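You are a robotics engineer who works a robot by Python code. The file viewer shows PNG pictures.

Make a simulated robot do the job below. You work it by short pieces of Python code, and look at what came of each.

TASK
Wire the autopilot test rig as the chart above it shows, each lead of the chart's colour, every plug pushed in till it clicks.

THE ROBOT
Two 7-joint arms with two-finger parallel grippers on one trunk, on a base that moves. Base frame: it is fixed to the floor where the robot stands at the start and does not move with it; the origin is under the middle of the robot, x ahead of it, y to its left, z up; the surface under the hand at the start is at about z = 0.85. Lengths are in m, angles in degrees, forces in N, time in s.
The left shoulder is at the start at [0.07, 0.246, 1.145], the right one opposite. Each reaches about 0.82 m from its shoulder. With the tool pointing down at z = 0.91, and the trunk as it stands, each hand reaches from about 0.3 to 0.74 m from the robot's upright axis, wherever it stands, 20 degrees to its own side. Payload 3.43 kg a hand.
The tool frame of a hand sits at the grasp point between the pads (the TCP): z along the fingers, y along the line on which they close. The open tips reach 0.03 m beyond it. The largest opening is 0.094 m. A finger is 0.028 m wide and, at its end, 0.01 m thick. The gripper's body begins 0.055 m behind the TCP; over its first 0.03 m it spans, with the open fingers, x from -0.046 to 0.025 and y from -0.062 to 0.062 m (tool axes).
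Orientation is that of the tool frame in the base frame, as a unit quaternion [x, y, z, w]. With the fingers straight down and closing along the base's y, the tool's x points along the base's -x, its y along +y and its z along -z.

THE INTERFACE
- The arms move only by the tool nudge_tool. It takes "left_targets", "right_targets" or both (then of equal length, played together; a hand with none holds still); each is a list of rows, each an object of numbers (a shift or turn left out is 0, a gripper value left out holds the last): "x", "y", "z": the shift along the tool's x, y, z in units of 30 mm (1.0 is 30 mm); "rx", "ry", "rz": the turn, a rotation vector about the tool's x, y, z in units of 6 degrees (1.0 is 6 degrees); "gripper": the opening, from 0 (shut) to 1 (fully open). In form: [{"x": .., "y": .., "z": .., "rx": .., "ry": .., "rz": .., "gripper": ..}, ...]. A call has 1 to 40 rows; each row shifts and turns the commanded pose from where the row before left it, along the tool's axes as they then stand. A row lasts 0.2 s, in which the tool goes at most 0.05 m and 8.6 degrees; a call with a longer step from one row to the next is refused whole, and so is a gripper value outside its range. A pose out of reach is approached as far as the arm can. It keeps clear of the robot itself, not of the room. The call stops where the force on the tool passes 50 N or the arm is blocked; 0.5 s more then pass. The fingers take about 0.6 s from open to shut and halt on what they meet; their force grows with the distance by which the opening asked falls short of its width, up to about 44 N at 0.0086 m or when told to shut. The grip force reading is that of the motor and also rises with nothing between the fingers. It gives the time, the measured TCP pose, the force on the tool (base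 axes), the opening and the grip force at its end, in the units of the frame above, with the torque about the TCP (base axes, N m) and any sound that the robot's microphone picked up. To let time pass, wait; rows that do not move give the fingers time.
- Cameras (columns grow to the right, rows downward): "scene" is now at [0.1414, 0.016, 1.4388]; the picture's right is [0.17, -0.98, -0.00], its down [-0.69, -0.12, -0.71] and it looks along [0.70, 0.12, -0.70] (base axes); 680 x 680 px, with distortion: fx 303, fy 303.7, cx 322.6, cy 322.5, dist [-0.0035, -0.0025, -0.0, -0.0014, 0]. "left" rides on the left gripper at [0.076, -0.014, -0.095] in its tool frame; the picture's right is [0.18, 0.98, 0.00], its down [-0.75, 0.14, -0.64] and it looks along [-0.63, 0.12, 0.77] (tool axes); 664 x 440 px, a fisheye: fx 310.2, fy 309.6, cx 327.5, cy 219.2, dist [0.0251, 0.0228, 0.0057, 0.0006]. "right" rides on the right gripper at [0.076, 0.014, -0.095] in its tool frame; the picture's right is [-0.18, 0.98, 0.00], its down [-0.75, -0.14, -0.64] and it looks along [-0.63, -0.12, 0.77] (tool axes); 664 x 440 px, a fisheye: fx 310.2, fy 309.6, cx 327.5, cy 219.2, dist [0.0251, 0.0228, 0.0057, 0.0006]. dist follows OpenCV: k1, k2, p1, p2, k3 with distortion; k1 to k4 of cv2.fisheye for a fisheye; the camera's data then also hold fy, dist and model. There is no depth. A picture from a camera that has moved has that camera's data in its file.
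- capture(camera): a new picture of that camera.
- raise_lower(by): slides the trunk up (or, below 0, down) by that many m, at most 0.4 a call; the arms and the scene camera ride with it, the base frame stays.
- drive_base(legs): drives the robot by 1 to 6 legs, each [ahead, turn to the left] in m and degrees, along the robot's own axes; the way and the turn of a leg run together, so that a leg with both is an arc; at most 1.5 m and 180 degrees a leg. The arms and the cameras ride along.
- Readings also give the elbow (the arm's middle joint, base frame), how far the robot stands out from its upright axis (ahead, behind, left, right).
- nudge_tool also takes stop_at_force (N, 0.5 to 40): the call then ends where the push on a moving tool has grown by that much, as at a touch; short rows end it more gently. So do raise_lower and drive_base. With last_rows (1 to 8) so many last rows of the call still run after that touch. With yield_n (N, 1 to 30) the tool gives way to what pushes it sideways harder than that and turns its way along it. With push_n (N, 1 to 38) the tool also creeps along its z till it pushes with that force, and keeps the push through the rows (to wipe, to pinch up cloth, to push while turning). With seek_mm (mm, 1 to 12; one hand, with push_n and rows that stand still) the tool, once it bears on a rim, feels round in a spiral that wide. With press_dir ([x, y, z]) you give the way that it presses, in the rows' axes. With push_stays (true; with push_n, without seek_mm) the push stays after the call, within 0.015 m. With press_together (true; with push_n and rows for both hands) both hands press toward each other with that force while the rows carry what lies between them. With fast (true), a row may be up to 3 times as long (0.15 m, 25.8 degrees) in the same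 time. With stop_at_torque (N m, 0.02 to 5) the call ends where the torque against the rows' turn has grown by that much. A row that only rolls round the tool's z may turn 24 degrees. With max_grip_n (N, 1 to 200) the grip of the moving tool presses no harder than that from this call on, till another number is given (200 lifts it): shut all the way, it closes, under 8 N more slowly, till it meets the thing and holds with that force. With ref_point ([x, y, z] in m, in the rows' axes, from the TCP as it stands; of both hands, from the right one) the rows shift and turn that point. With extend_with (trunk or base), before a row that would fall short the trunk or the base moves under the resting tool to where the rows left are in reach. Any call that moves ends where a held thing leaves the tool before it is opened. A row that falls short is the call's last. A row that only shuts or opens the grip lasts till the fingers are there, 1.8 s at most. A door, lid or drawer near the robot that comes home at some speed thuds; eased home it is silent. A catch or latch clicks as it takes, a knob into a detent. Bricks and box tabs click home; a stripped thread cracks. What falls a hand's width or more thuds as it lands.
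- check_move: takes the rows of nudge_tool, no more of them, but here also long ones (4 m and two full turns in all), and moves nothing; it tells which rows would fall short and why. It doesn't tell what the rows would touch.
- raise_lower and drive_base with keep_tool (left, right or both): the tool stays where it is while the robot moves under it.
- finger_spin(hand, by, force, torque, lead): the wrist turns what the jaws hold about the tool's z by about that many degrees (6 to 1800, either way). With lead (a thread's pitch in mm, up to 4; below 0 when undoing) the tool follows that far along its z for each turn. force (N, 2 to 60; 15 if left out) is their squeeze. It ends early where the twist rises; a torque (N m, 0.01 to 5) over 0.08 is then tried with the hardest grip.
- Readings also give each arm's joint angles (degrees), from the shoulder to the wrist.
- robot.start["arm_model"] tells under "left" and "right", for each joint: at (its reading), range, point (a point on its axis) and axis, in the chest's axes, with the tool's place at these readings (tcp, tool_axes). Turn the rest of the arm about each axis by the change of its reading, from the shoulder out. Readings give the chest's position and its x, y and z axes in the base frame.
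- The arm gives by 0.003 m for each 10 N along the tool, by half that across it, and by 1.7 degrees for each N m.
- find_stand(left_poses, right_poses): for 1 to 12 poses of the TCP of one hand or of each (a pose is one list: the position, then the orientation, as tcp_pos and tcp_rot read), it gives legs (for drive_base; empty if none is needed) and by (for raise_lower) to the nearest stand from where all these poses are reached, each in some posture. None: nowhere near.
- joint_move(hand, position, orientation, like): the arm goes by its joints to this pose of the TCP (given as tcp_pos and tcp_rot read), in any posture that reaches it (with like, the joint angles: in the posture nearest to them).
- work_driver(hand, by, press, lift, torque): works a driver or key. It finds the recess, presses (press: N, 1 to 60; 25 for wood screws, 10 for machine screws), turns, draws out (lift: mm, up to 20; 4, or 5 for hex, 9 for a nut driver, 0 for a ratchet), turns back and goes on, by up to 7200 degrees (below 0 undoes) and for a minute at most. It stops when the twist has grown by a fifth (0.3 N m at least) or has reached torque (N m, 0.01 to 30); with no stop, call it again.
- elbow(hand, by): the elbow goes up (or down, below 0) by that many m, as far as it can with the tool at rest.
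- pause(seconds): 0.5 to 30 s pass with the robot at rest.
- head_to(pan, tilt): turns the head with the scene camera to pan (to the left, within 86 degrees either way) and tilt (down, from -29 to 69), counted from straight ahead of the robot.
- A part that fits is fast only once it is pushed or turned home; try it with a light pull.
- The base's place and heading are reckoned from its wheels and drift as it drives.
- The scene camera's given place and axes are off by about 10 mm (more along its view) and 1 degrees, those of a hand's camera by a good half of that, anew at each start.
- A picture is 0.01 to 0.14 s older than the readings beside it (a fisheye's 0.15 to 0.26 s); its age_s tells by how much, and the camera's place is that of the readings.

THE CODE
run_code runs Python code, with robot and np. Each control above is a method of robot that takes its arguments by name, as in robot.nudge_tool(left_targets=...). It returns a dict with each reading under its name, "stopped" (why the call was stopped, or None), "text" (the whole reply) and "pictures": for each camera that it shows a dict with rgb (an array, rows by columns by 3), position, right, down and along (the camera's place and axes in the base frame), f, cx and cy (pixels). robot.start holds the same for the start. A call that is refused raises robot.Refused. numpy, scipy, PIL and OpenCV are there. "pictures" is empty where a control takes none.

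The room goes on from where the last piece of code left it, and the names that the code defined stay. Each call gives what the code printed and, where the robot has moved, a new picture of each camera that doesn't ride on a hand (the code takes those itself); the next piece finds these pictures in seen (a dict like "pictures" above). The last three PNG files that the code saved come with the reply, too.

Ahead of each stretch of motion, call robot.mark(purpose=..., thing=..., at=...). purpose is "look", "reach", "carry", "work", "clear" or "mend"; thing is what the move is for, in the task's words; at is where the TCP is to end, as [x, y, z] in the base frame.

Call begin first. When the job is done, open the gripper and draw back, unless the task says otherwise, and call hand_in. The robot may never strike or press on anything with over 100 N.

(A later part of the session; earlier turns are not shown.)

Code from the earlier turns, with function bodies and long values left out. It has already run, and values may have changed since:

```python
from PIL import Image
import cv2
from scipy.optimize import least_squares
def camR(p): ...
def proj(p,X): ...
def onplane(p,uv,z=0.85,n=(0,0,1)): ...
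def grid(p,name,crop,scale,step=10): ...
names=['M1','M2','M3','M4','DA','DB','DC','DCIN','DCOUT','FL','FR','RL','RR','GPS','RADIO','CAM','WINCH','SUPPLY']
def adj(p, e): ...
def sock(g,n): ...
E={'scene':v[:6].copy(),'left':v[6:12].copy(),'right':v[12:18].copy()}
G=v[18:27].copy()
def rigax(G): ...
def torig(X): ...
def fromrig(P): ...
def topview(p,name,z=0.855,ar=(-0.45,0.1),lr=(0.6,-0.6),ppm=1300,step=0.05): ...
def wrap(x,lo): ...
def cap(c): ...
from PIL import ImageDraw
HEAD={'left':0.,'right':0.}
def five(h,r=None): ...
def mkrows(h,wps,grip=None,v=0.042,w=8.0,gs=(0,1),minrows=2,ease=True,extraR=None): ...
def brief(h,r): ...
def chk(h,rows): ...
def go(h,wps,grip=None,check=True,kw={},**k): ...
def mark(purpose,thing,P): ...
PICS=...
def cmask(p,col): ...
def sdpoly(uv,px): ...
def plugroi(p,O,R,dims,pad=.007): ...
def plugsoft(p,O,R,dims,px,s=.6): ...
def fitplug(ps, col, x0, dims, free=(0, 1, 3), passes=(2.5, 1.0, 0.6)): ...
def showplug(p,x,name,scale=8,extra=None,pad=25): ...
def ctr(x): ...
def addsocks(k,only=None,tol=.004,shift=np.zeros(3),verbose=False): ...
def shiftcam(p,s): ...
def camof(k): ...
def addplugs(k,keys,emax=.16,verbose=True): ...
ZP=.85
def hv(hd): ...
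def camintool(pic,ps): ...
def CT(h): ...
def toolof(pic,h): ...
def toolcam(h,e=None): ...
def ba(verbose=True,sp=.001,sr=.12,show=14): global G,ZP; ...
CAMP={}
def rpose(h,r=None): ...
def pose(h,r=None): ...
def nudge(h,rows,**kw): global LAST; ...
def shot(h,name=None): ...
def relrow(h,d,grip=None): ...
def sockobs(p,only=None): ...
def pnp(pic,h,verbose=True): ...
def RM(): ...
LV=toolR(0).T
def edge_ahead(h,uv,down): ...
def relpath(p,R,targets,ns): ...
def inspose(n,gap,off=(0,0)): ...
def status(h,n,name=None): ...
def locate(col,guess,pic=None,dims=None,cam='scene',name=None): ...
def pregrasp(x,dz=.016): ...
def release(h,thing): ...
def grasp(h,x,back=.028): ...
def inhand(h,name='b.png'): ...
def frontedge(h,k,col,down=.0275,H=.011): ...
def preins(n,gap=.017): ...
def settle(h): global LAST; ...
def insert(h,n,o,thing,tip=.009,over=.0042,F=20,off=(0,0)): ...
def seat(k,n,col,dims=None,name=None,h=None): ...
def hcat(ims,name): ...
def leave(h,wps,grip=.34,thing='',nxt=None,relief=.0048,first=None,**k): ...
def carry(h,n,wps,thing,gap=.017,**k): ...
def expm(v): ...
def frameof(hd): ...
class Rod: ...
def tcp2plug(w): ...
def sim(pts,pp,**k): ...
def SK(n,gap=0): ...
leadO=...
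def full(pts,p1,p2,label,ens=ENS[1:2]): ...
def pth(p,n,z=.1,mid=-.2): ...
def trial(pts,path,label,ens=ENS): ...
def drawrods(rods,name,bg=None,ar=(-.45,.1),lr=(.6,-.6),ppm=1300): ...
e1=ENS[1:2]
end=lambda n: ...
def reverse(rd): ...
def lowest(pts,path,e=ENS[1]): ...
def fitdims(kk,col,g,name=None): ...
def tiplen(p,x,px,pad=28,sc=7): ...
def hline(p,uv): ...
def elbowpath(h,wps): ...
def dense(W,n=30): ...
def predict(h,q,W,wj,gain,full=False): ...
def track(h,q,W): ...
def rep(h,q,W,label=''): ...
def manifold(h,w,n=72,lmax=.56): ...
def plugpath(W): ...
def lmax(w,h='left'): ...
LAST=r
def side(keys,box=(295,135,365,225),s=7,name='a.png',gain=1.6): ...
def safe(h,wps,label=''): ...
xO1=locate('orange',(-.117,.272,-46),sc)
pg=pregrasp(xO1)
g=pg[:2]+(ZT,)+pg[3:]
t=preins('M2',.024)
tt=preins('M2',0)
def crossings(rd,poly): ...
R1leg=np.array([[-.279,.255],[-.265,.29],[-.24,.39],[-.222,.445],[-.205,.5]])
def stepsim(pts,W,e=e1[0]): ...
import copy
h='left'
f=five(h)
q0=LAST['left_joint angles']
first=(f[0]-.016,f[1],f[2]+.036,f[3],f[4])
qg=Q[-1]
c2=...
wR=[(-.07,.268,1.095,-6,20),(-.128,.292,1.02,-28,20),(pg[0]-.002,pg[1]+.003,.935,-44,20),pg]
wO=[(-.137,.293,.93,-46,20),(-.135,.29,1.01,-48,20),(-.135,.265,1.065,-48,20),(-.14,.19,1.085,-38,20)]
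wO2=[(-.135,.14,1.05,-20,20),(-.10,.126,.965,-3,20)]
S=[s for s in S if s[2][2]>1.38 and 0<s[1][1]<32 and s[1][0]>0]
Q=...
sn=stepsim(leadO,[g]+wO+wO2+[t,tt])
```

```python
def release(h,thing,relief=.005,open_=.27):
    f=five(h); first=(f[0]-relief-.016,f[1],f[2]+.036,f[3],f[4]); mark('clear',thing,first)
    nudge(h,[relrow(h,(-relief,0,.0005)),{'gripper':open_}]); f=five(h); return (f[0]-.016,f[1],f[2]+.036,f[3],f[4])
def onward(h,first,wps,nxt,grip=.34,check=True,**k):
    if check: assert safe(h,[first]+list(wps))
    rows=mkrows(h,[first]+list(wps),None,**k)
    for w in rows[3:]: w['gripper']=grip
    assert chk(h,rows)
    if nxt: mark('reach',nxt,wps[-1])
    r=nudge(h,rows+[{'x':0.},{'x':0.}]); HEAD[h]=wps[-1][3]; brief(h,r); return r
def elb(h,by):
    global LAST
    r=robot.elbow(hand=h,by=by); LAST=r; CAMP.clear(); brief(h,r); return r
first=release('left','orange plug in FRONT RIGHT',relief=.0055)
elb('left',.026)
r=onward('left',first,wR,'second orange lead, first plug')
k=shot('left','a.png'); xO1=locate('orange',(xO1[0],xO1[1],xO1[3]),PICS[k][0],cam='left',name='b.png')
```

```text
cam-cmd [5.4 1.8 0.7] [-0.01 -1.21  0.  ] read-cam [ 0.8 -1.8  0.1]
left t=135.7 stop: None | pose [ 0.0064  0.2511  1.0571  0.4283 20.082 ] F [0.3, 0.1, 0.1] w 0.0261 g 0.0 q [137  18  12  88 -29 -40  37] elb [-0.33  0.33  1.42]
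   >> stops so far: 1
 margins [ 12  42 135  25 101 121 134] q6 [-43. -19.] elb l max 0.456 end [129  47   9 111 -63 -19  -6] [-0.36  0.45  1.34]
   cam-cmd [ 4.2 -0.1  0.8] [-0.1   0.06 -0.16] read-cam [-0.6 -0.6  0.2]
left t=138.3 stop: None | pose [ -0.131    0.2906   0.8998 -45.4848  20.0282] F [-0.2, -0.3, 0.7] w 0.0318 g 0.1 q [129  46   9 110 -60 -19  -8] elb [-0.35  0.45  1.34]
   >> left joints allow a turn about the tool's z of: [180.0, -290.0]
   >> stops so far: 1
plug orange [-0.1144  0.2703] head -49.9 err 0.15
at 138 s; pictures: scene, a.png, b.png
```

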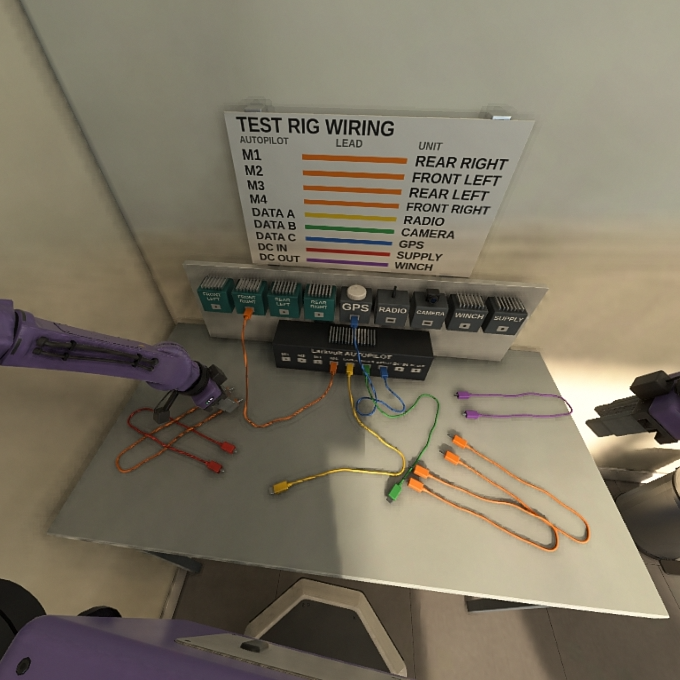

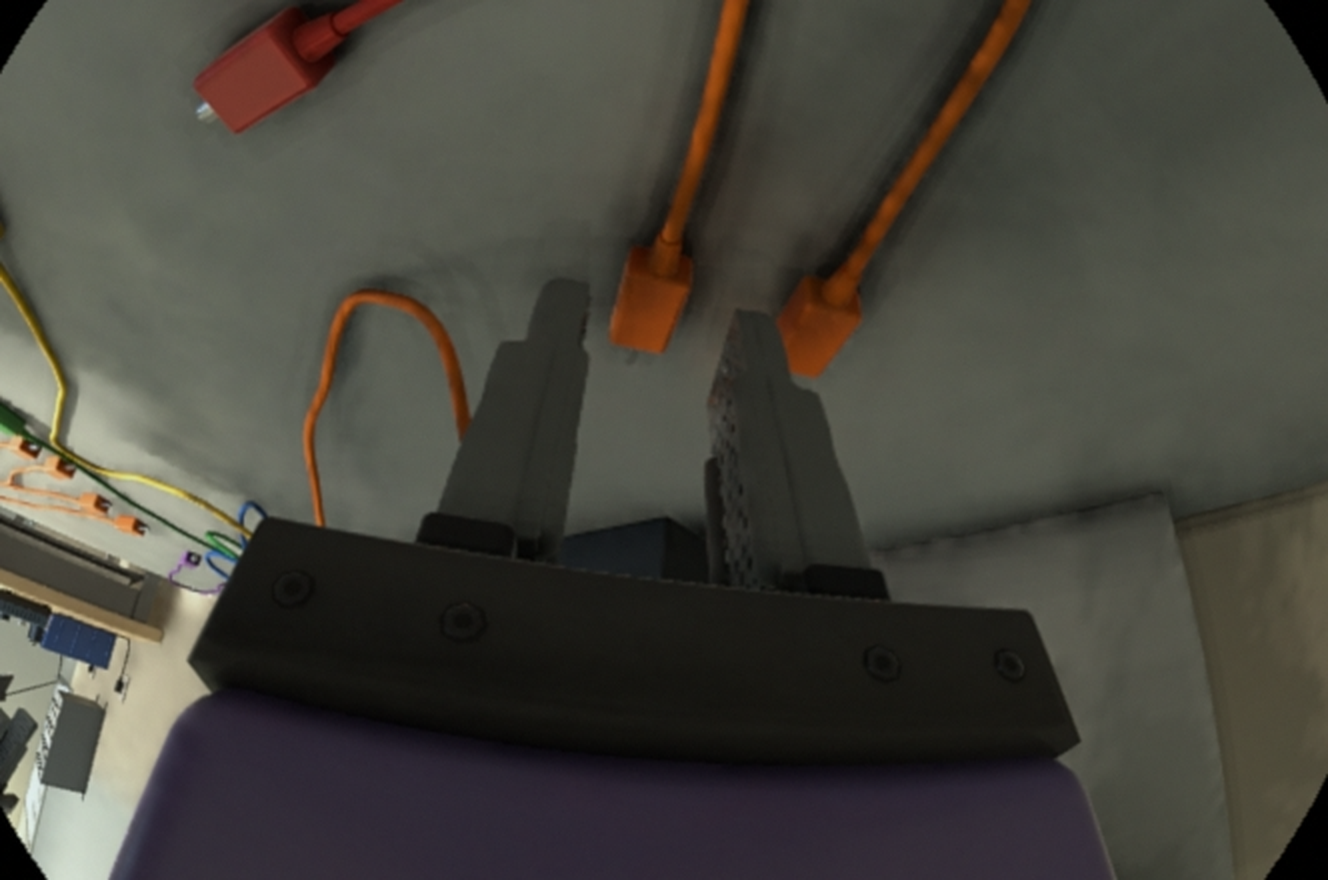

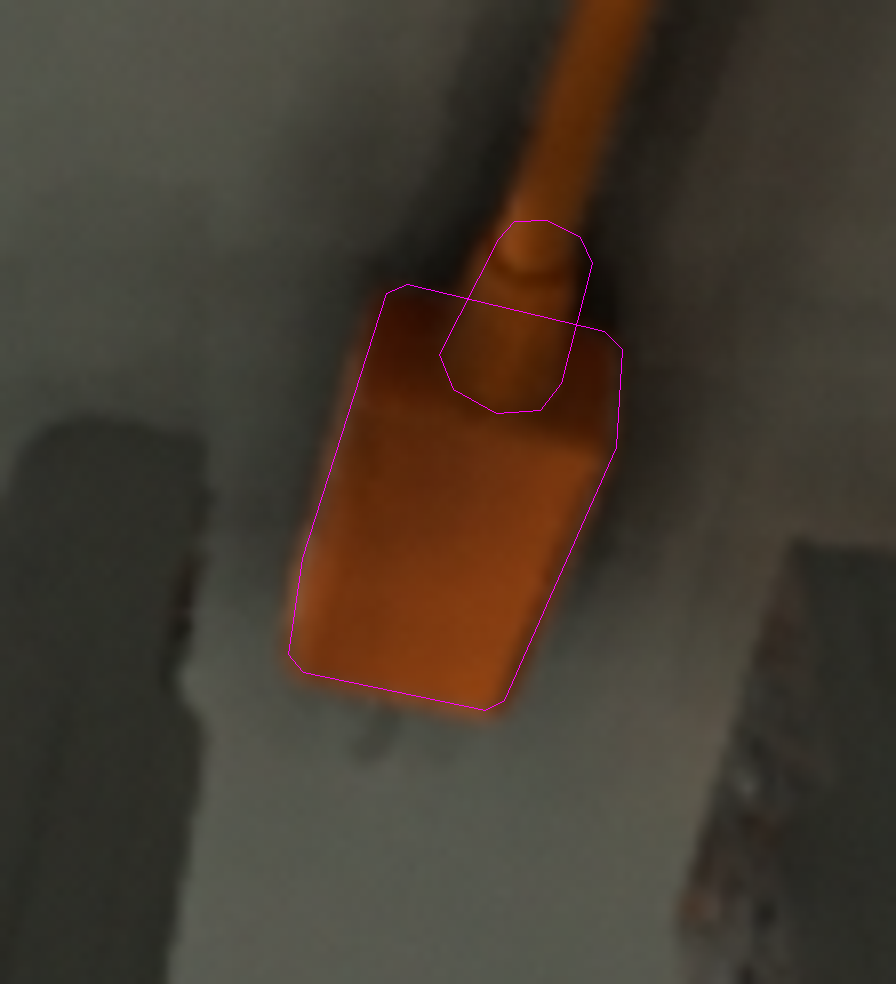

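```python
r=grasp('left',xO1); k=inhand('left'); ah=frontedge('left',k,'orange',down=.0278); PIN=LV@np.array([ah+.0004,0,-.0278])
f=five('left')
wO=[(f[0]-.002,f[1],.93,-48,20),(-.133,.286,1.01,-47,20),(-.133,.26,1.065,-45,20),(-.138,.19,1.085,-36,20),(-.135,.14,1.05,-20,20)]
print(safe('left',wO),lmax(wO[-1]))
```

```text
cam-cmd [-1.1  1.9  5.9] [-0.08  0.    0.21] read-cam [ 0.6 -1.8 -0.1]
left t=141.6 stop: None | pose [ -0.1336   0.2937   0.8833 -49.6719  20.0605] F [0.4, -0.7, 0.5] w 0.0147 g 44.2 q [124  48  12 107 -60 -20 -14] elb [-0.35  0.45  1.32]
   >> left joints allow a turn about the tool's z of: [170.0, -290.0]
   >> a touch in row 9; it went on from row 11
   >> stops so far: 1
front edge v 205.1 ahead 0.0293
 margins [ 12  32 130  22 104 121 136] q6 [-43. -21.] elb l max 0.467 end [152   9  16 121 -37 -22  36] [-0.39  0.28  1.48]
True 0.463
at 142 s; pictures: scene, b.png
```

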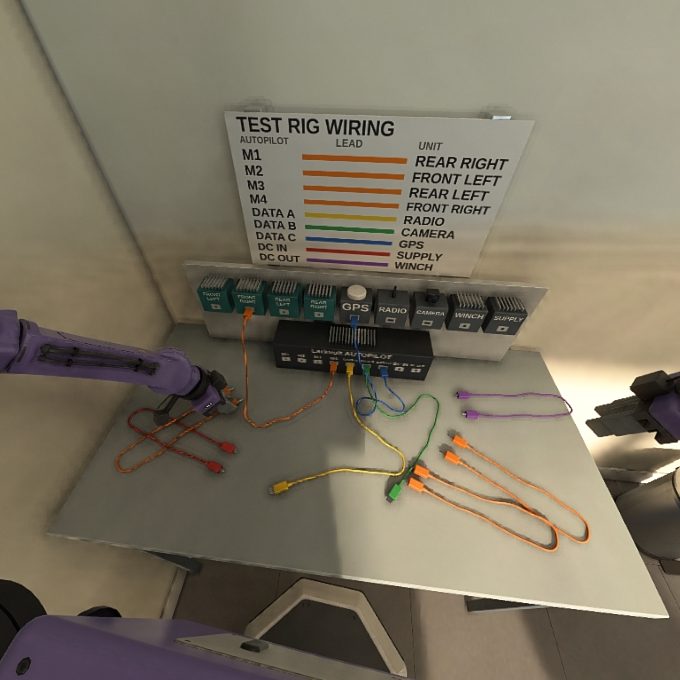

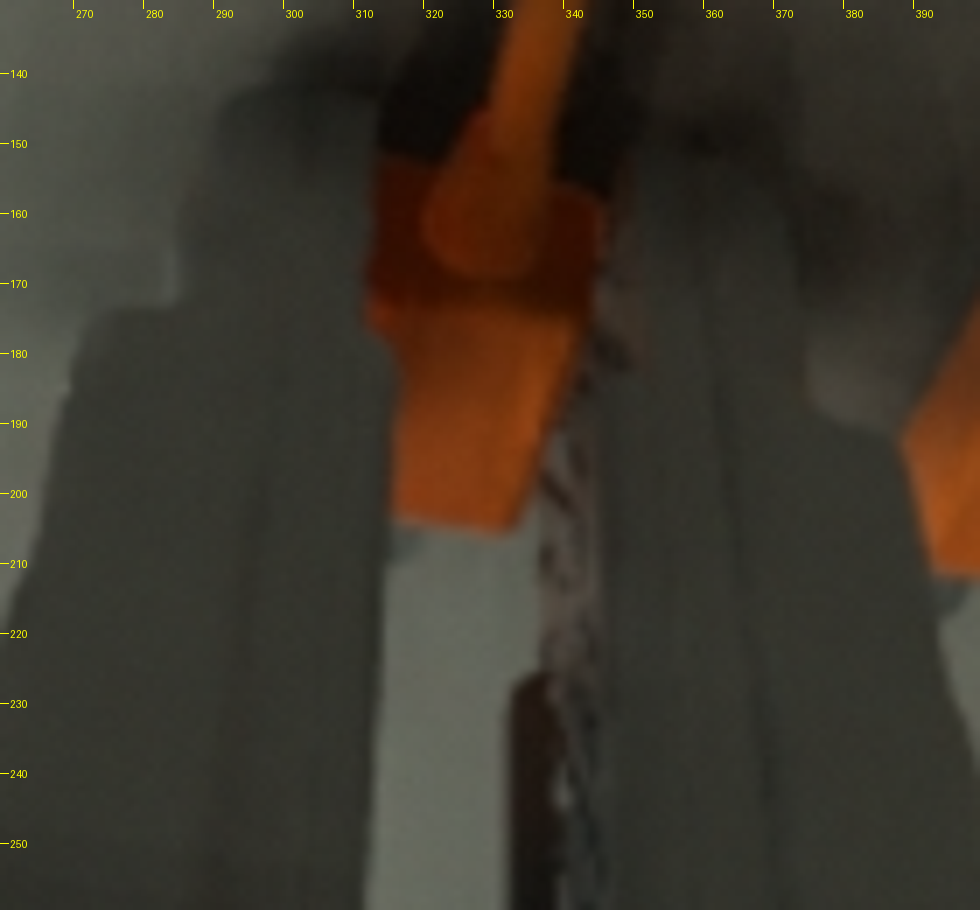

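```python
mark('carry','second orange lead, first plug to M2',preins('M2',0))
r=go('left',wO,v=.034)
sc=cap('scene'); topview(adj(sc,E['scene']),'a.png',ZP,(-.42,.12),(.6,-.05),2000); k=shot('left','b.png')
```

```text
cam-cmd [-1.2 -0.1 -1.4] [ 0.26  0.13 -0.34] read-cam [-0.3 -1.2  0.2]
left t=144.5 stop: None | pose [ -0.1362   0.1399   1.0486 -20.3407  19.793 ] F [0.2, -0.2, 0.0] w 0.0147 g 44.4 q [152   9  16 121 -36 -22  35] elb [-0.39  0.28  1.48]
   >> left joints allow a turn about the tool's z of: [240.0, -200.0]
   >> stops so far: 1
at 145 s; pictures: scene, a.png, b.png
```

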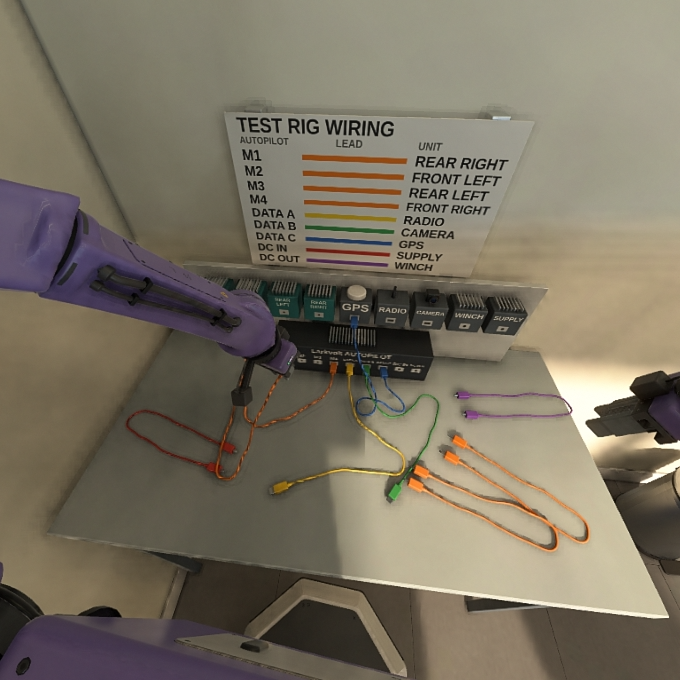

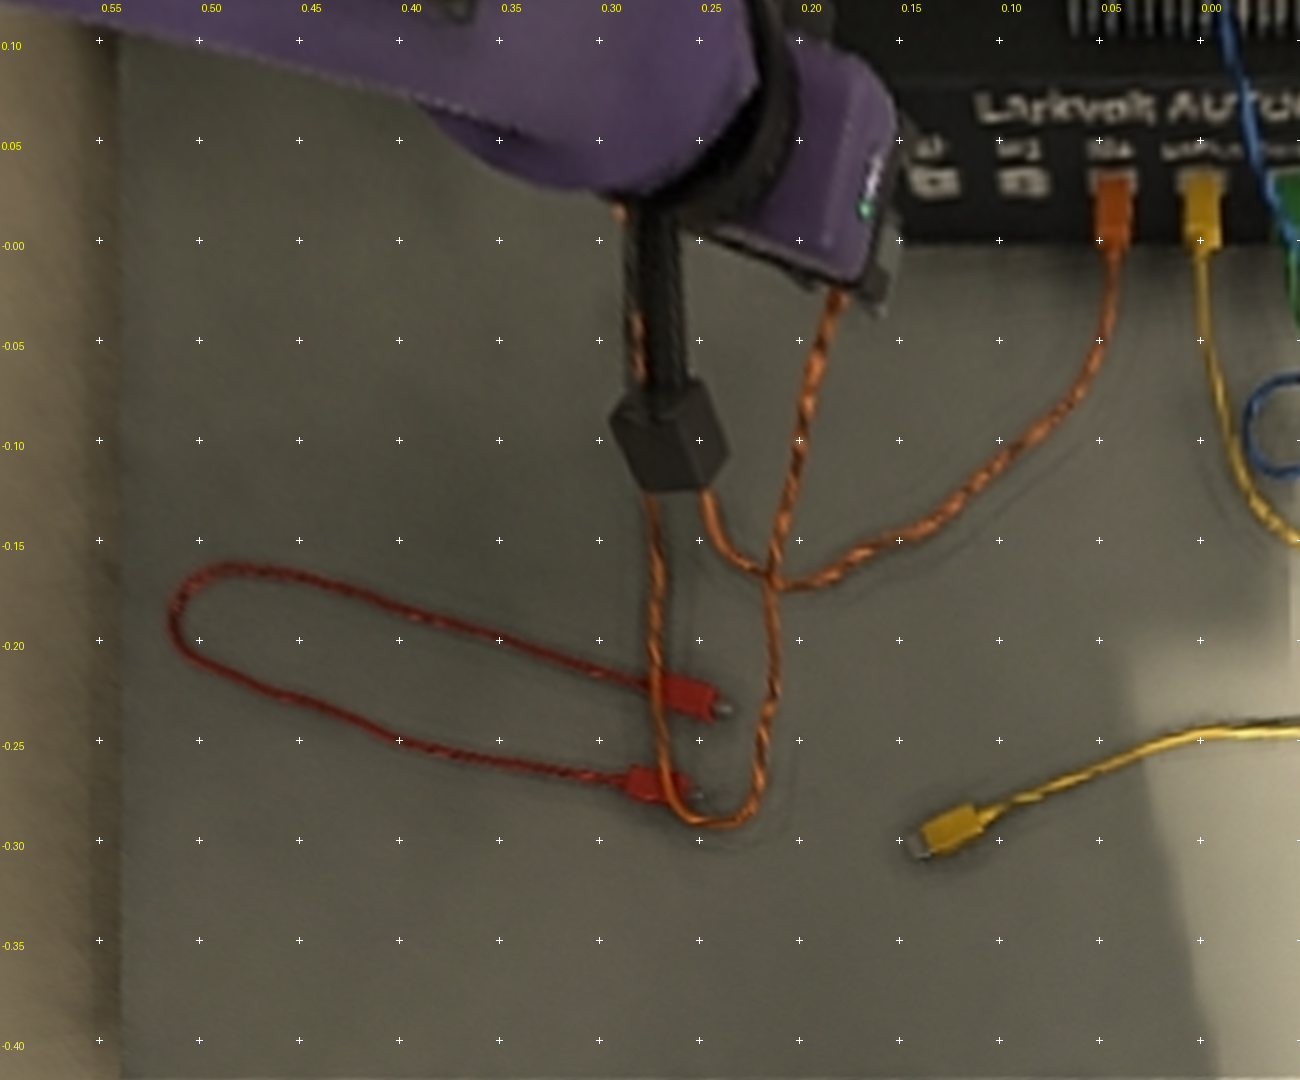

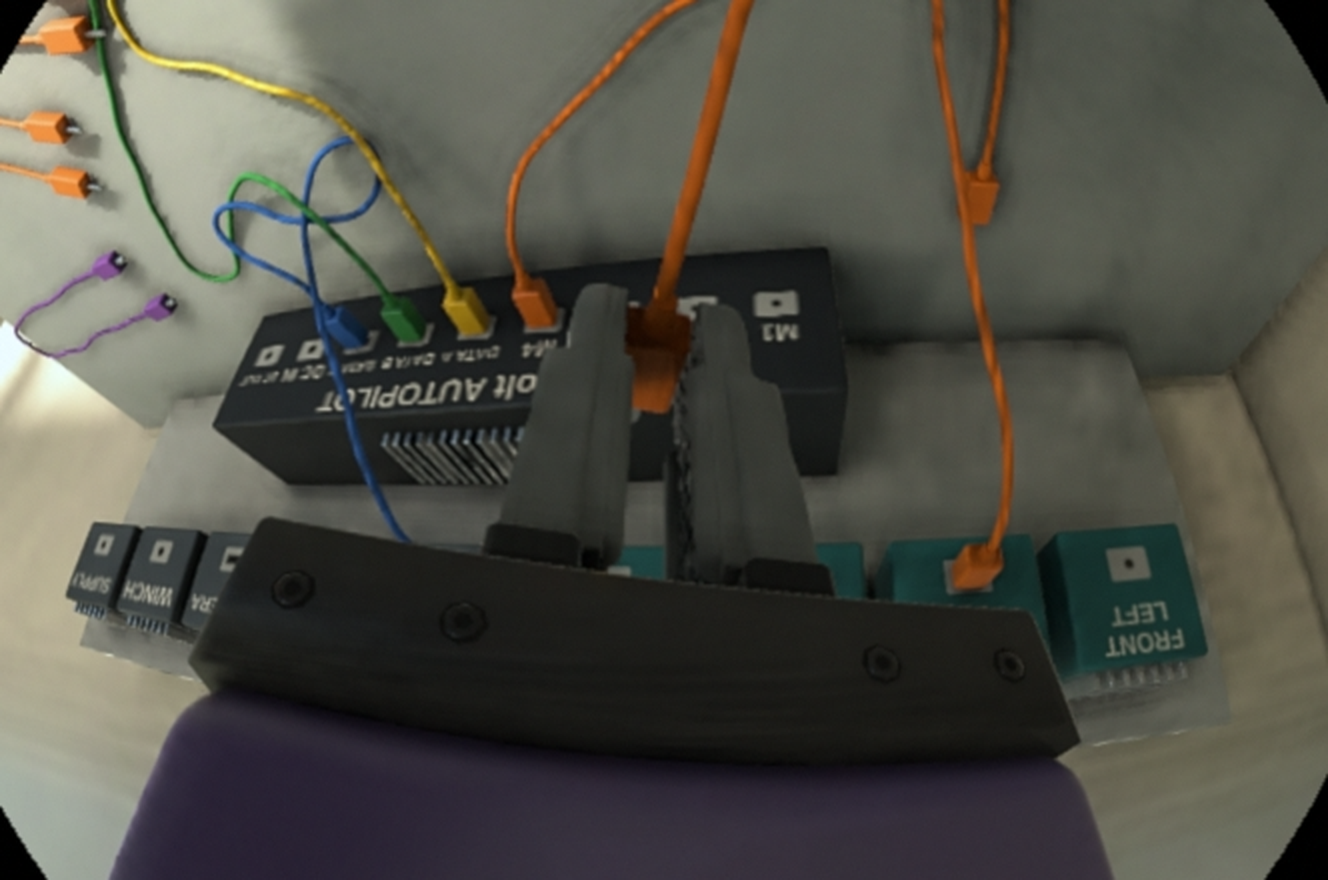

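```python
pic=adj(PICS[k][0],E['left']); 
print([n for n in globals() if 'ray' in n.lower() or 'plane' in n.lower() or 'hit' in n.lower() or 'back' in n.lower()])
wO2=[(-.10,.127,.965,-3,20)]
print(safe('left',wO2+[preins('M2',.024),preins('M2',0)]))
o=carry('left','M2',wO2,'second orange lead, first plug to M2',gap=.024)
```

```text
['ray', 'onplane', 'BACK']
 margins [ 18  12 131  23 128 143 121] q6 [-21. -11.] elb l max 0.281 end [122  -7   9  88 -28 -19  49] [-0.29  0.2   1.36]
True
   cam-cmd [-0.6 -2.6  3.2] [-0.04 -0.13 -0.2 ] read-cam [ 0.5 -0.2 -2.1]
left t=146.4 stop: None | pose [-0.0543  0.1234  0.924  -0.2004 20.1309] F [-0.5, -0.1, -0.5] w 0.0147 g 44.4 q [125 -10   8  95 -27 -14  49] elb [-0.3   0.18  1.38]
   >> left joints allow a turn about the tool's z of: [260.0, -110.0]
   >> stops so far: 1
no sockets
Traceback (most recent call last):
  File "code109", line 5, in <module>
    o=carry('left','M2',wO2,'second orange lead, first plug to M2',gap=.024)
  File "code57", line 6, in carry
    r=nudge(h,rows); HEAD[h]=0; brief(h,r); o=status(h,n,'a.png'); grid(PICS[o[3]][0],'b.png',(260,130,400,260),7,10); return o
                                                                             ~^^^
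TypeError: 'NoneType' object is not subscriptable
at 146 s; pictures: scene, a.png
```

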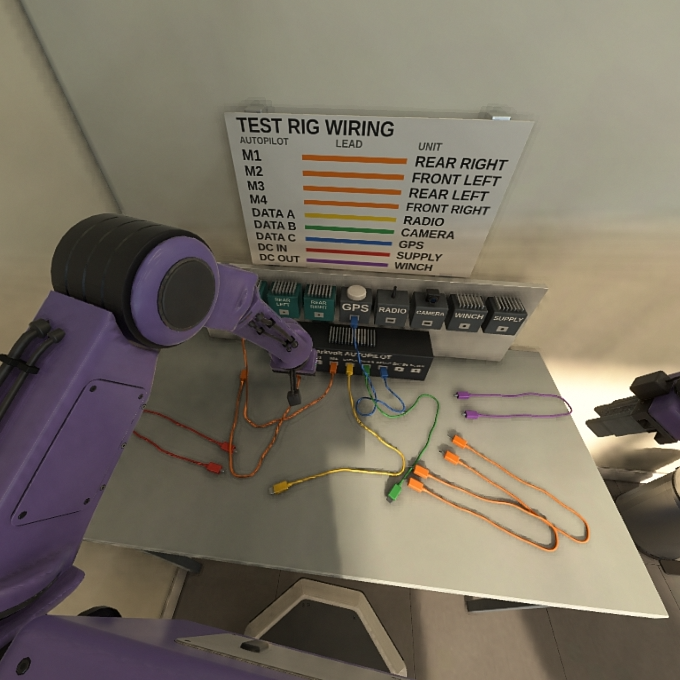

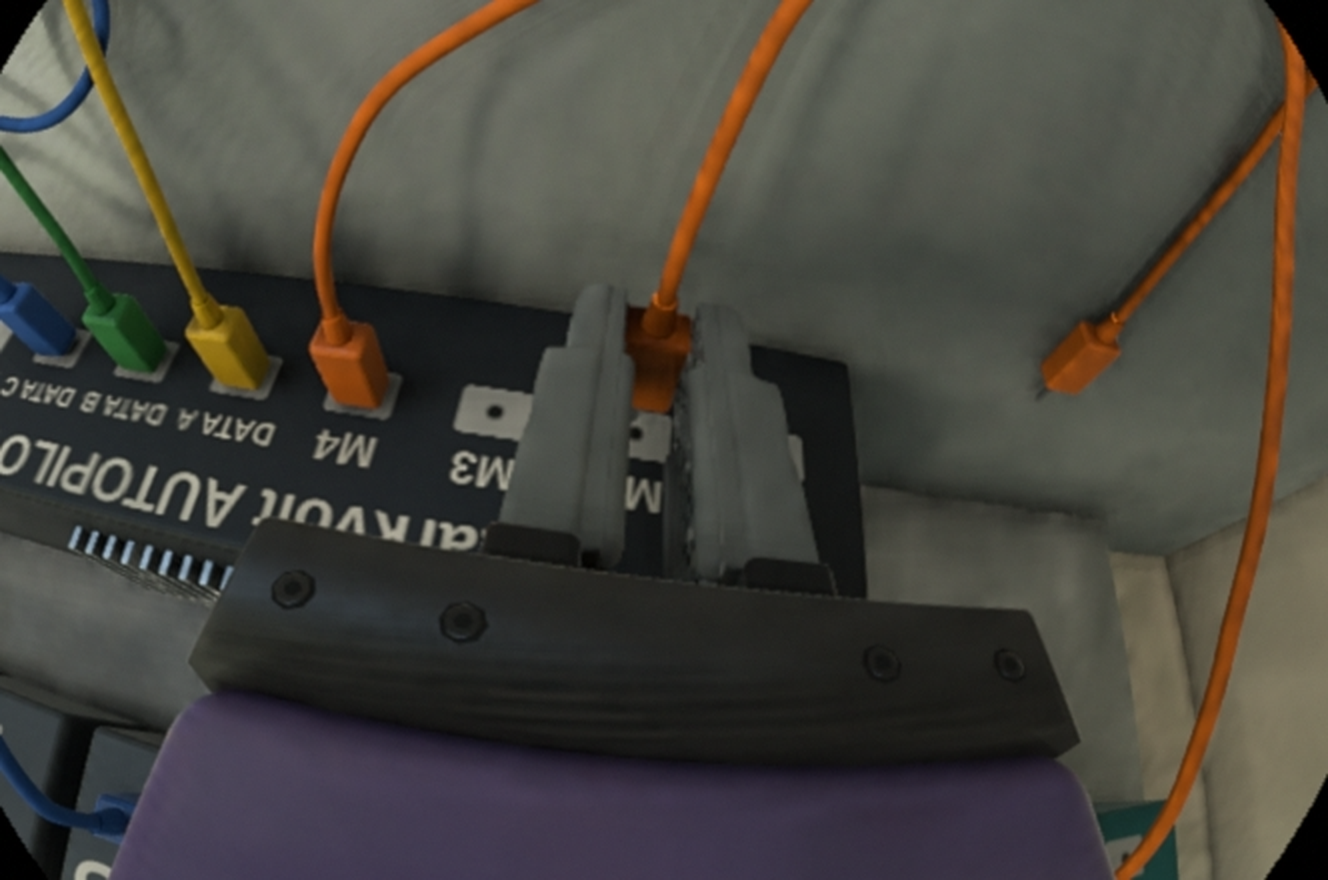

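```python
settle('left'); k=shot('left'); pic=adj(PICS[k][0],E['left'])
for n in ['M1','M2','M3']: print(n,proj(pic,sock(G,n)))
grid(PICS[k][0],'a.png',(220,180,350,245),10,5)
```

```text
M1 [[385.0244 224.8365]]
M2 [[317.9641 214.7408]]
M3 [[248.4357 204.3676]]
at 147 s; pictures: scene, a.png
```

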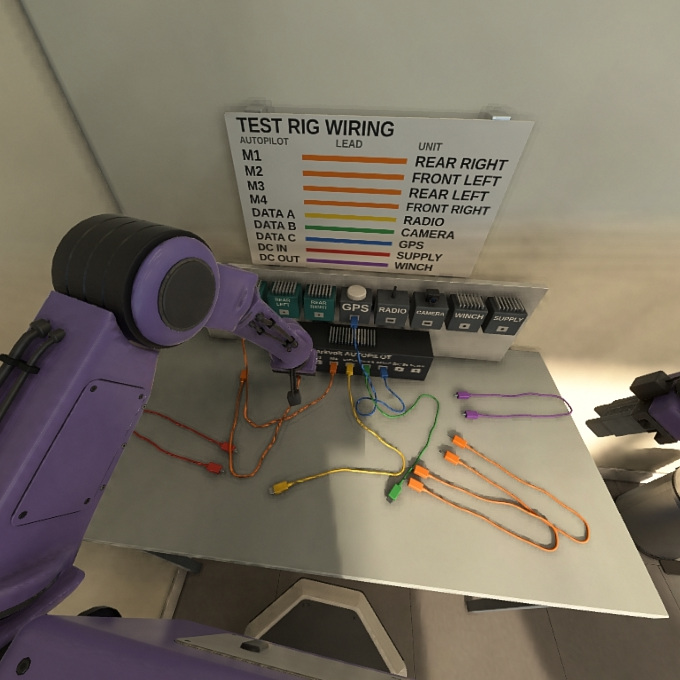

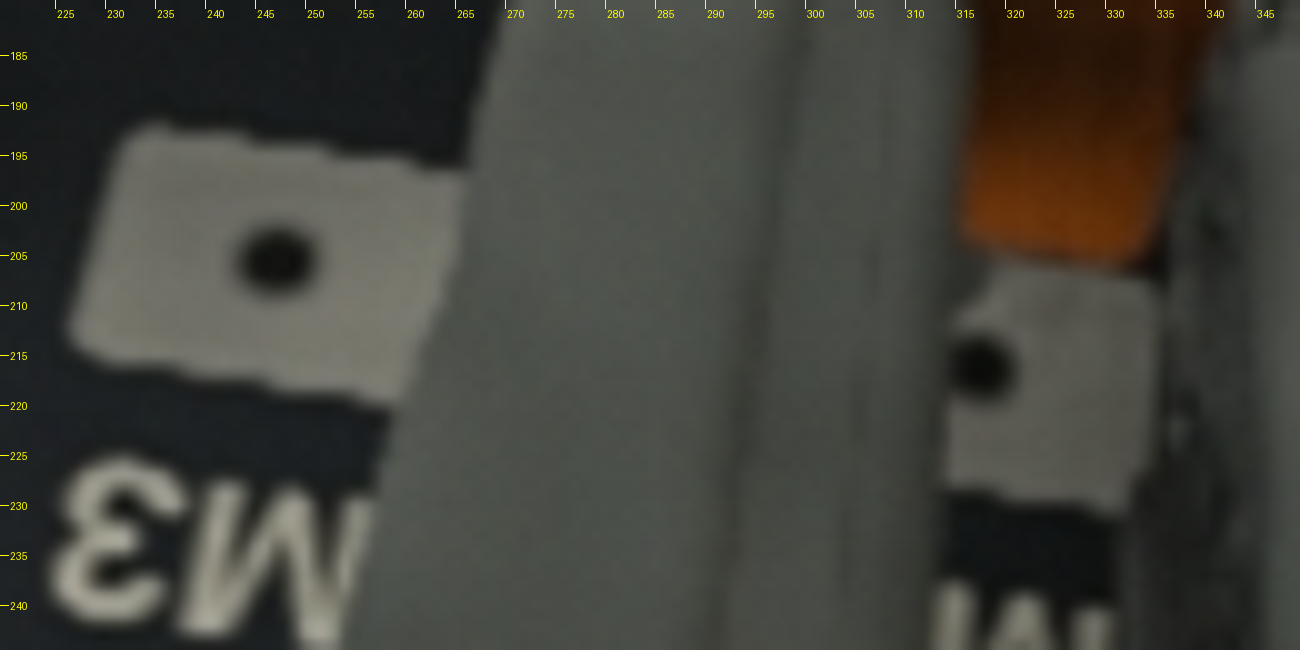

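```python
from scipy.special import erf
FM={'left':[[(284,140),(315,142),(314,176),(318,181),(315.5,215),(313,285),(238,277),(248,258),(264,195),(269,172),(281,171)],
 [(346,149),(372,152),(378,186),(392,191),(397,225),(410,282),(418,296),(331,292),(330.5,225),(334.5,223),(335,200),(345,175)],
 [(310,148),(348,154),(336,208),(321,206.5),(320,212),(313,212)],[(130,257),(516,303),(545,370),(560,440),(50,440),(93,330)]]}
def fmask(h):
    m=np.zeros((440*4,664*4),np.uint8)
    for P in FM[h]: cv2.fillPoly(m,[np.round((np.array(P)+.5)*4).astype(np.int32)],1)
    return cv2.resize(m.astype(np.float32),(664,440),interpolation=cv2.INTER_AREA)>0
HOLE={}
for n in names: HOLE[n]=('r',.0024) if n in('M1','M2','M3','M4','FL','FR','RL','RR') else (('r',.0033) if n in('DCIN','DCOUT','WINCH','SUPPLY') else ('s',.0065,.0028))
def platefit(pic,h,n,verbose=False):
    a,l=rigax(G); S=sock(G,n); z=np.array([0,0,1.])
    c=proj(pic,np.array([S+l*i*.0145+z*j*.0105 for i in(-1,1) for j in(-1,1)]))
    if not np.isfinite(c).all() or c.min()<3 or c[:,0].max()>660 or c[:,1].max()>436: return None
    uu,vv=np.meshgrid(np.arange(int(c[:,0].min()),int(c[:,0].max())+2),np.arange(int(c[:,1].min()),int(c[:,1].max())+2)); uu=uu.ravel(); vv=vv.ravel()
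    X=onplane(pic,np.c_[uu,vv].astype(float),S@a,a)-S; x=X@l; y=X[:,2]
    ok=(abs(x)<.0145)&(abs(y)<.0105); tot=ok.sum(); ok&=~MASK[h][vv,uu]
    if ok.sum()<.25*tot or ok.sum()<120: return None
    x=x[ok]; y=y[ok]; I=pic['rgb'][vv[ok],uu[ok]].astype(float).mean(1)
    sx=np.linalg.norm(c[0]-c[2])/.029; sy=np.linalg.norm(c[0]-c[1])/.021
    def model(t,sg):
        X=x-t[0]; Y=y-t[1]; bx=sg/sx; by=sg/sy; F=lambda d,b:.5*(1+erf(d/(b*1.414)))
        P=F(.011-abs(X),bx)*F(.008-abs(Y),by); H=HOLE[n]
        Hh=F(H[1]-np.hypot(X,Y),(bx+by)/2) if H[0]=='r' else F(H[1]-abs(X),bx)*F(H[2]-abs(Y),by)
        return np.c_[np.ones_like(X),P,Hh,P*X*100,P*Y*100]
    def res(t,sg):
        A=model(t,sg); w=np.linalg.lstsq(A,I,rcond=None)[0]; return A@w-I,w
    t=np.zeros(2)
    for sg in (3,1.6,.9): so=least_squares(lambda t:res(t,sg)[0],t,x_scale=.001,loss='soft_l1',f_scale=4); t=so.x
    r,w=res(t,.9); q=r.std()/max(w[1],1e-6)
    if verbose: print(n,'off',np.round(t*1000,2),'q %.3f'%q,'vis %.2f'%(ok.sum()/tot),np.round(w))
    if q>.13 or w[1]<10 or abs(t).max()>.005: return None
    return proj(pic,S+l*t[0]+z*t[1])[0]
MASK={'left':fmask('left')}
USED={'DA','DB','DC','GPS','M4','FR'}
def pnp2(pic,h,verbose=True,skip=None):
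    skip=USED if skip is None else skip; ep=np.zeros(6)
    for it in range(2):
        pc=adj(pic,E[h]+ep); ob={n:platefit(pc,h,n,verbose=(verbose==2 and it==1)) for n in names if n not in skip}; ob={n:u for n,u in ob.items() if u is not None}
        if not ob: print('no sockets'); return None
        X=np.array([sock(G,n) for n in ob]); U=np.array(list(ob.values()))
        so=least_squares(lambda e:np.r_[((proj(adj(pic,E[h]+e),X)-U)/.3).ravel(),e[:3]/.002,e[3:]/np.radians(.2)],ep,x_scale=.002,loss='soft_l1',f_scale=2); ep=so.x
    pc=adj(pic,E[h]+ep); tc=toolcam(h); R=camR(pc).T@camR(tc); p=pc['position']-R@tc['position']
    if verbose: print('pnp',list(ob),'res %.2f'%np.abs(so.fun[:-6]*.3).max(),'corr',np.round(ep[:3]*1000,1),np.round(np.degrees(ep[3:]),2))
    return p,R,pc
pnp1=pnp
for kk,n,sk in (('L45','M4',{'DA','DB','DC','GPS'}),('L50','FR',{'DA','DB','DC','GPS','M4'}),(k,'M2',USED)):
    for fn in (lambda p:pnp1(p,'left'),lambda p:pnp2(p,'left',2,sk)):
        o_=fn(PICS[kk][0])
        if o_: print('   ->',kk,np.round((torig(o_[0]+o_[1]@PIN)[0]-torig(sock(G,n))[0])*1000,2))
```

```text
pnp ['M1', 'M2', 'DCIN', 'DCOUT', 'FL'] res 0.14 corr [ 0.2  0.3 -0. ] [ 0.12 -0.14 -0.1 ]
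   -> L45 [-20.52  -0.5   -0.44]
M1 off [-0.06 -0.01] q 0.064 vis 1.00 [ 23.  76. -79.  -3.   4.]
M2 off [-0.01 -0.  ] q 0.063 vis 1.00 [ 22.  74. -80.   4.   2.]
M4 off [-0.    0.07] q 0.057 vis 0.26 [ 12.  54. -54. -14.   9.]
DCIN off [-0.01 -0.04] q 0.107 vis 1.00 [ 42.  86. -98.   1.   2.]
DCOUT off [-0.02 -0.04] q 0.053 vis 1.00 [  38.   95. -101.   -2.    1.]
FL off [0.14 0.04] q 0.053 vis 1.00 [ 35.  47. -51.   2.   0.]
pnp ['M1', 'M2', 'M4', 'DCIN', 'DCOUT', 'FL'] res 0.11 corr [ 0.1  0.3 -0. ] [ 0.12 -0.14 -0.11]
   -> L45 [-20.51  -0.58  -0.42]
pnp ['M1', 'M2', 'M3', 'FL', 'RL', 'RR'] res 0.19 corr [-0.1 -0.4  0.8] [ 0.13 -0.09  0.01]
   -> L50 [-23.02  -1.14  -0.4 ]
M1 off [-0.04 -0.04] q 0.072 vis 1.00 [ 33.  92. -86.  -3.  10.]
M2 off [0.04 0.02] q 0.063 vis 1.00 [ 36.  96. -89.   2.   8.]
M3 off [0.13 0.08] q 0.062 vis 1.00 [ 36.  91. -81.   6.  12.]
FL off [ 0.04 -0.05] q 0.064 vis 1.00 [ 39.  48. -65.   6.   2.]
FR off [-0.03  0.06] q 0.054 vis 0.29 [ 33.  59. -73. -20.  -7.]
RL off [-0.02 -0.01] q 0.040 vis 1.00 [ 49.  60. -78.  -0.   0.]
RR off [-0.03  0.  ] q 0.053 vis 1.00 [ 54.  63. -75.  -0.  -1.]
pnp ['M1', 'M2', 'M3', 'FL', 'FR', 'RL', 'RR'] res 0.08 corr [-0.1 -0.5  0.8] [ 0.1  -0.08 -0.  ]
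   -> L50 [-23.02  -1.14  -0.41]
no sockets
M2 off [0.02 0.09] q 0.054 vis 0.28 [ 19.  71. -72. -12.   3.]
M3 off [-0.01 -0.09] q 0.070 vis 0.77 [ 30.  81. -88.   4.  10.]
pnp ['M2', 'M3'] res 0.14 corr [ 0.5 -0.9  1. ] [ 0.03  0.02 -0.06]
   -> L56 [-24.03  -2.06   1.32]
at 147 s; pictures: none, as the robot has not moved
```

```python
pnp=pnp2
def approach(h,n,o,thing,gap):
    p,R,d,k=o; mark('work',thing,preins(n,0))
    rows=relpath(p,R,[inspose(n,gap)],[3])+[{'x':0.}]*3
    r=nudge(h,rows); brief(h,r); return status(h,n)
o=status('left','M2'); o=approach('left','M2',o,'orange plug into M2',.018)
if max(abs(o[2][1]),abs(o[2][2]))<.001:
    o=insert('left','M2',o,'orange plug into M2',tip=.013,over=.0078,F=22)
```

```text
pnp ['M2', 'M3'] res 0.14 corr [ 0.5 -0.9  1. ] [ 0.03  0.02 -0.07]
L57 plug front - socket mm [-24.08  -2.05   1.34] tip [-2.07  1.35] rot [-0.08 -0.08 -0.17]
   cam-cmd [ 1.2  1.4 -0.2] [-0.2  -0.18  0.44] read-cam [ 1.4 -1.6 -0.2]
left t=148.3 stop: None | pose [-0.0467  0.1268  0.922   0.3923 20.2065] F [0.2, -0.8, 0.7] w 0.0147 g 44.3 q [124 -10   8  93 -27 -15  49] elb [-0.3   0.19  1.37]
   >> left joints allow a turn about the tool's z of: [260.0, -110.0]
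   >> stops so far: 1
pnp ['M3'] res 0.02 corr [-0.4 -1.7 -0.2] [ 0.05 -0.01  0.01]
L58 plug front - socket mm [-17.94   0.26  -0.2 ] tip [ 0.32 -0.18] rot [-0.16 -0.16  0.37]
   cam-cmd [-7.7 -0.2  0. ] [0.05 0.96 0.06] read-cam [ 0.5  0.  -0.4]
left t=152.1 stop: None | pose [-0.0286  0.1265  0.9223  0.0776 19.0833] F [-15.5, -2.6, 0.2] w 0.0147 g 43.9 q [121  -6  10  87 -28 -21  49] elb [-0.29  0.2   1.36]
   >> left joints allow a turn about the tool's z of: [250.0, -120.0]
   >> heard: snap
   >> stops so far: 1
pnp ['M1', 'M3'] res 0.03 corr [-0.3 -1.1  0.8] [ 0.03 -0.01  0.02]
L59 plug front - socket mm [ 0.75  0.15 -0.41] tip [ 0.16 -0.56] rot [0.06 0.94 0.06]
at 152 s; pictures: scene, b.png
```

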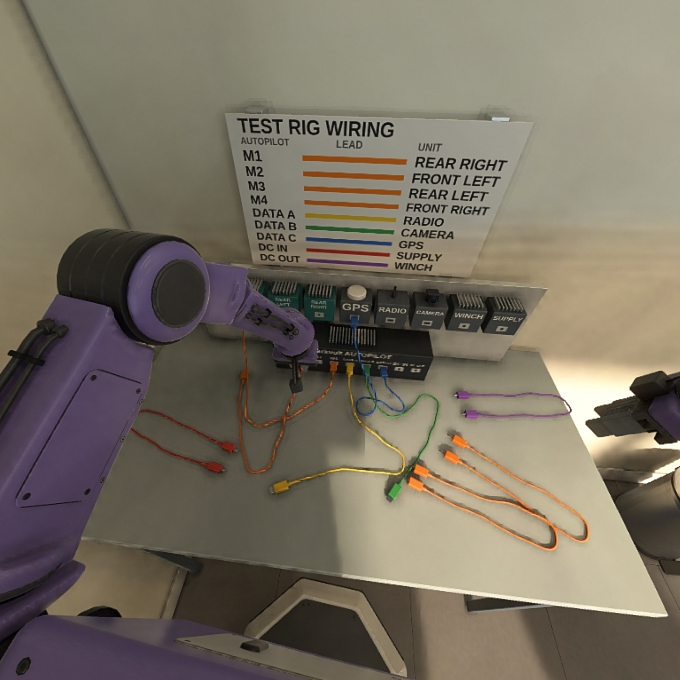

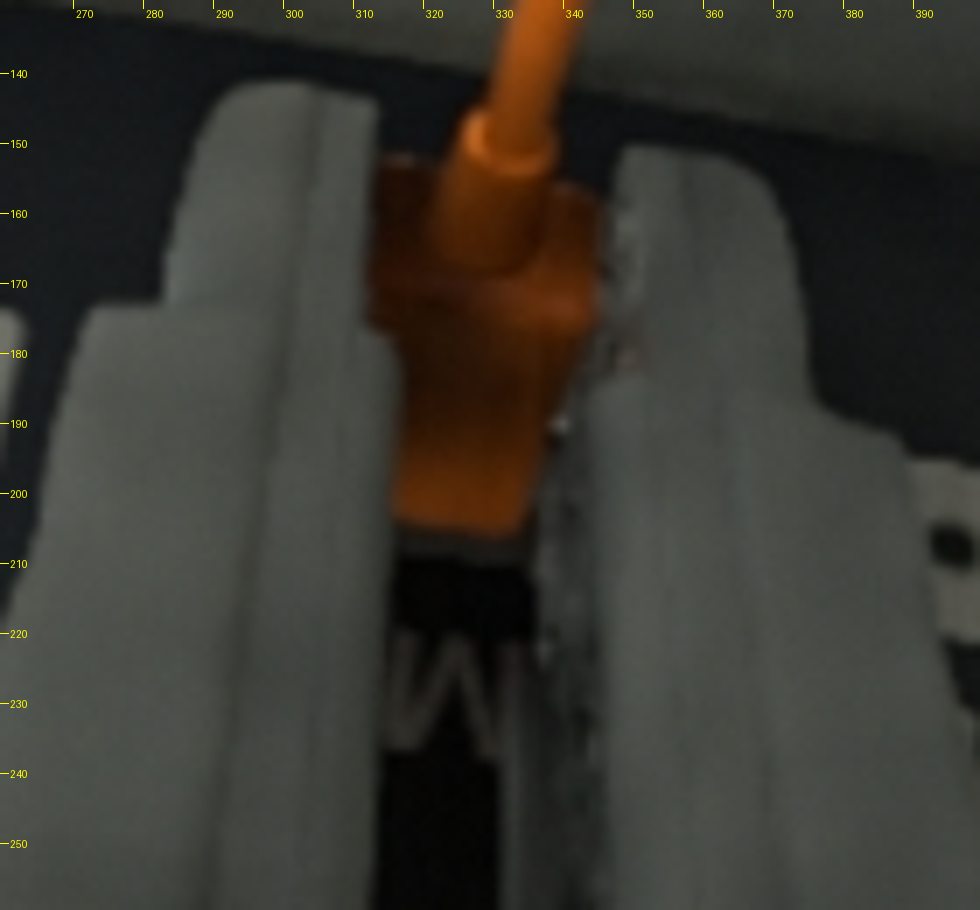

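```python
USED.add('M2')
k=shot('left','a.png'); xO2=locate('orange',(-.02,.28,5),PICS[k][0],cam='left',name='b.png')
from scipy.ndimage import distance_transform_edt, map_coordinates
from scipy.interpolate import BSpline
def curve(Cp,n=60):
    m=len(Cp); kn=np.r_[[0]*3,np.linspace(0,1,m-2),[1]*3]; return BSpline(kn,np.array(Cp),3)(np.linspace(0,1,n))
def fitleg(pics,col,Cp,fix=1,name=None,reg=30):
    Cp=np.array(Cp,float); D=[]
    for p in pics:
        m=cmask(p,col)>.5; D.append(distance_transform_edt(~m)-distance_transform_edt(m))
    def res(x):
        C=Cp.copy(); C[fix:]=x.reshape(-1,3); X=fromrig(curve(C)); out=[]
        for p,d in zip(pics,D):
            uv=proj(p,X); ok=(uv[:,0]>2)&(uv[:,0]<d.shape[1]-3)&(uv[:,1]>2)&(uv[:,1]<d.shape[0]-3)
            out.append(np.where(ok,map_coordinates(d,uv[:,::-1].T,order=1,mode='nearest')+2,0))
        return np.r_[np.concatenate(out),(x-Cp[fix:].ravel())*reg,np.diff(C,2,axis=0).ravel()*reg]
    x=Cp[fix:].ravel()
    for fs in (20,6,2): x=least_squares(res,x,x_scale=.005,loss='cauchy',f_scale=fs).x
    C=Cp.copy(); C[fix:]=x.reshape(-1,3); L=curve(C)
    if name:
        ims=[]
        for p in pics:
            im=Image.fromarray(p['rgb']); d=ImageDraw.Draw(im)
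            for u in proj(p,fromrig(L[::2])): d.ellipse([u[0]-1,u[1]-1,u[0]+1,u[1]+1],fill=(0,255,255))
            ims.append(im)
        W=Image.new('RGB',(sum(i.width for i in ims),max(i.height for i in ims))); xx=0
        for i in ims: W.paste(i,(xx,0)); xx+=i.width
        W.save(name)
    return L
print(list(PICS)[-8:])
legFR=fitleg([adj(PICS['L54'][0],E['left']),adj(PICS[k][0],E['left']),adj(cap('scene'),E['scene'])],'orange',[(0,.252,1.029),(-.035,.252,1.02),(-.07,.25,.97),(-.10,.245,.91),(-.135,.24,.865),(-.158,.232,.853)],name='c.png')
print(np.round(legFR[::6],3))
```

```text
plug orange [-0.0213  0.2804] head 2.6 err 0.17
['L53', 'L54', 'L55', 'L56', 'L57', 'L58', 'L59', 'L60']
[[ 0.     0.252  1.029]
 [-0.089  0.224  1.052]
 [-0.118  0.215  1.06 ]
 [-0.111  0.22   1.044]
 [-0.091  0.232  0.998]
 [-0.072  0.246  0.937]
 [-0.062  0.257  0.885]
 [-0.069  0.258  0.866]
 [-0.094  0.25   0.874]
 [-0.124  0.243  0.874]]
at 152 s; pictures: a.png, b.png
```

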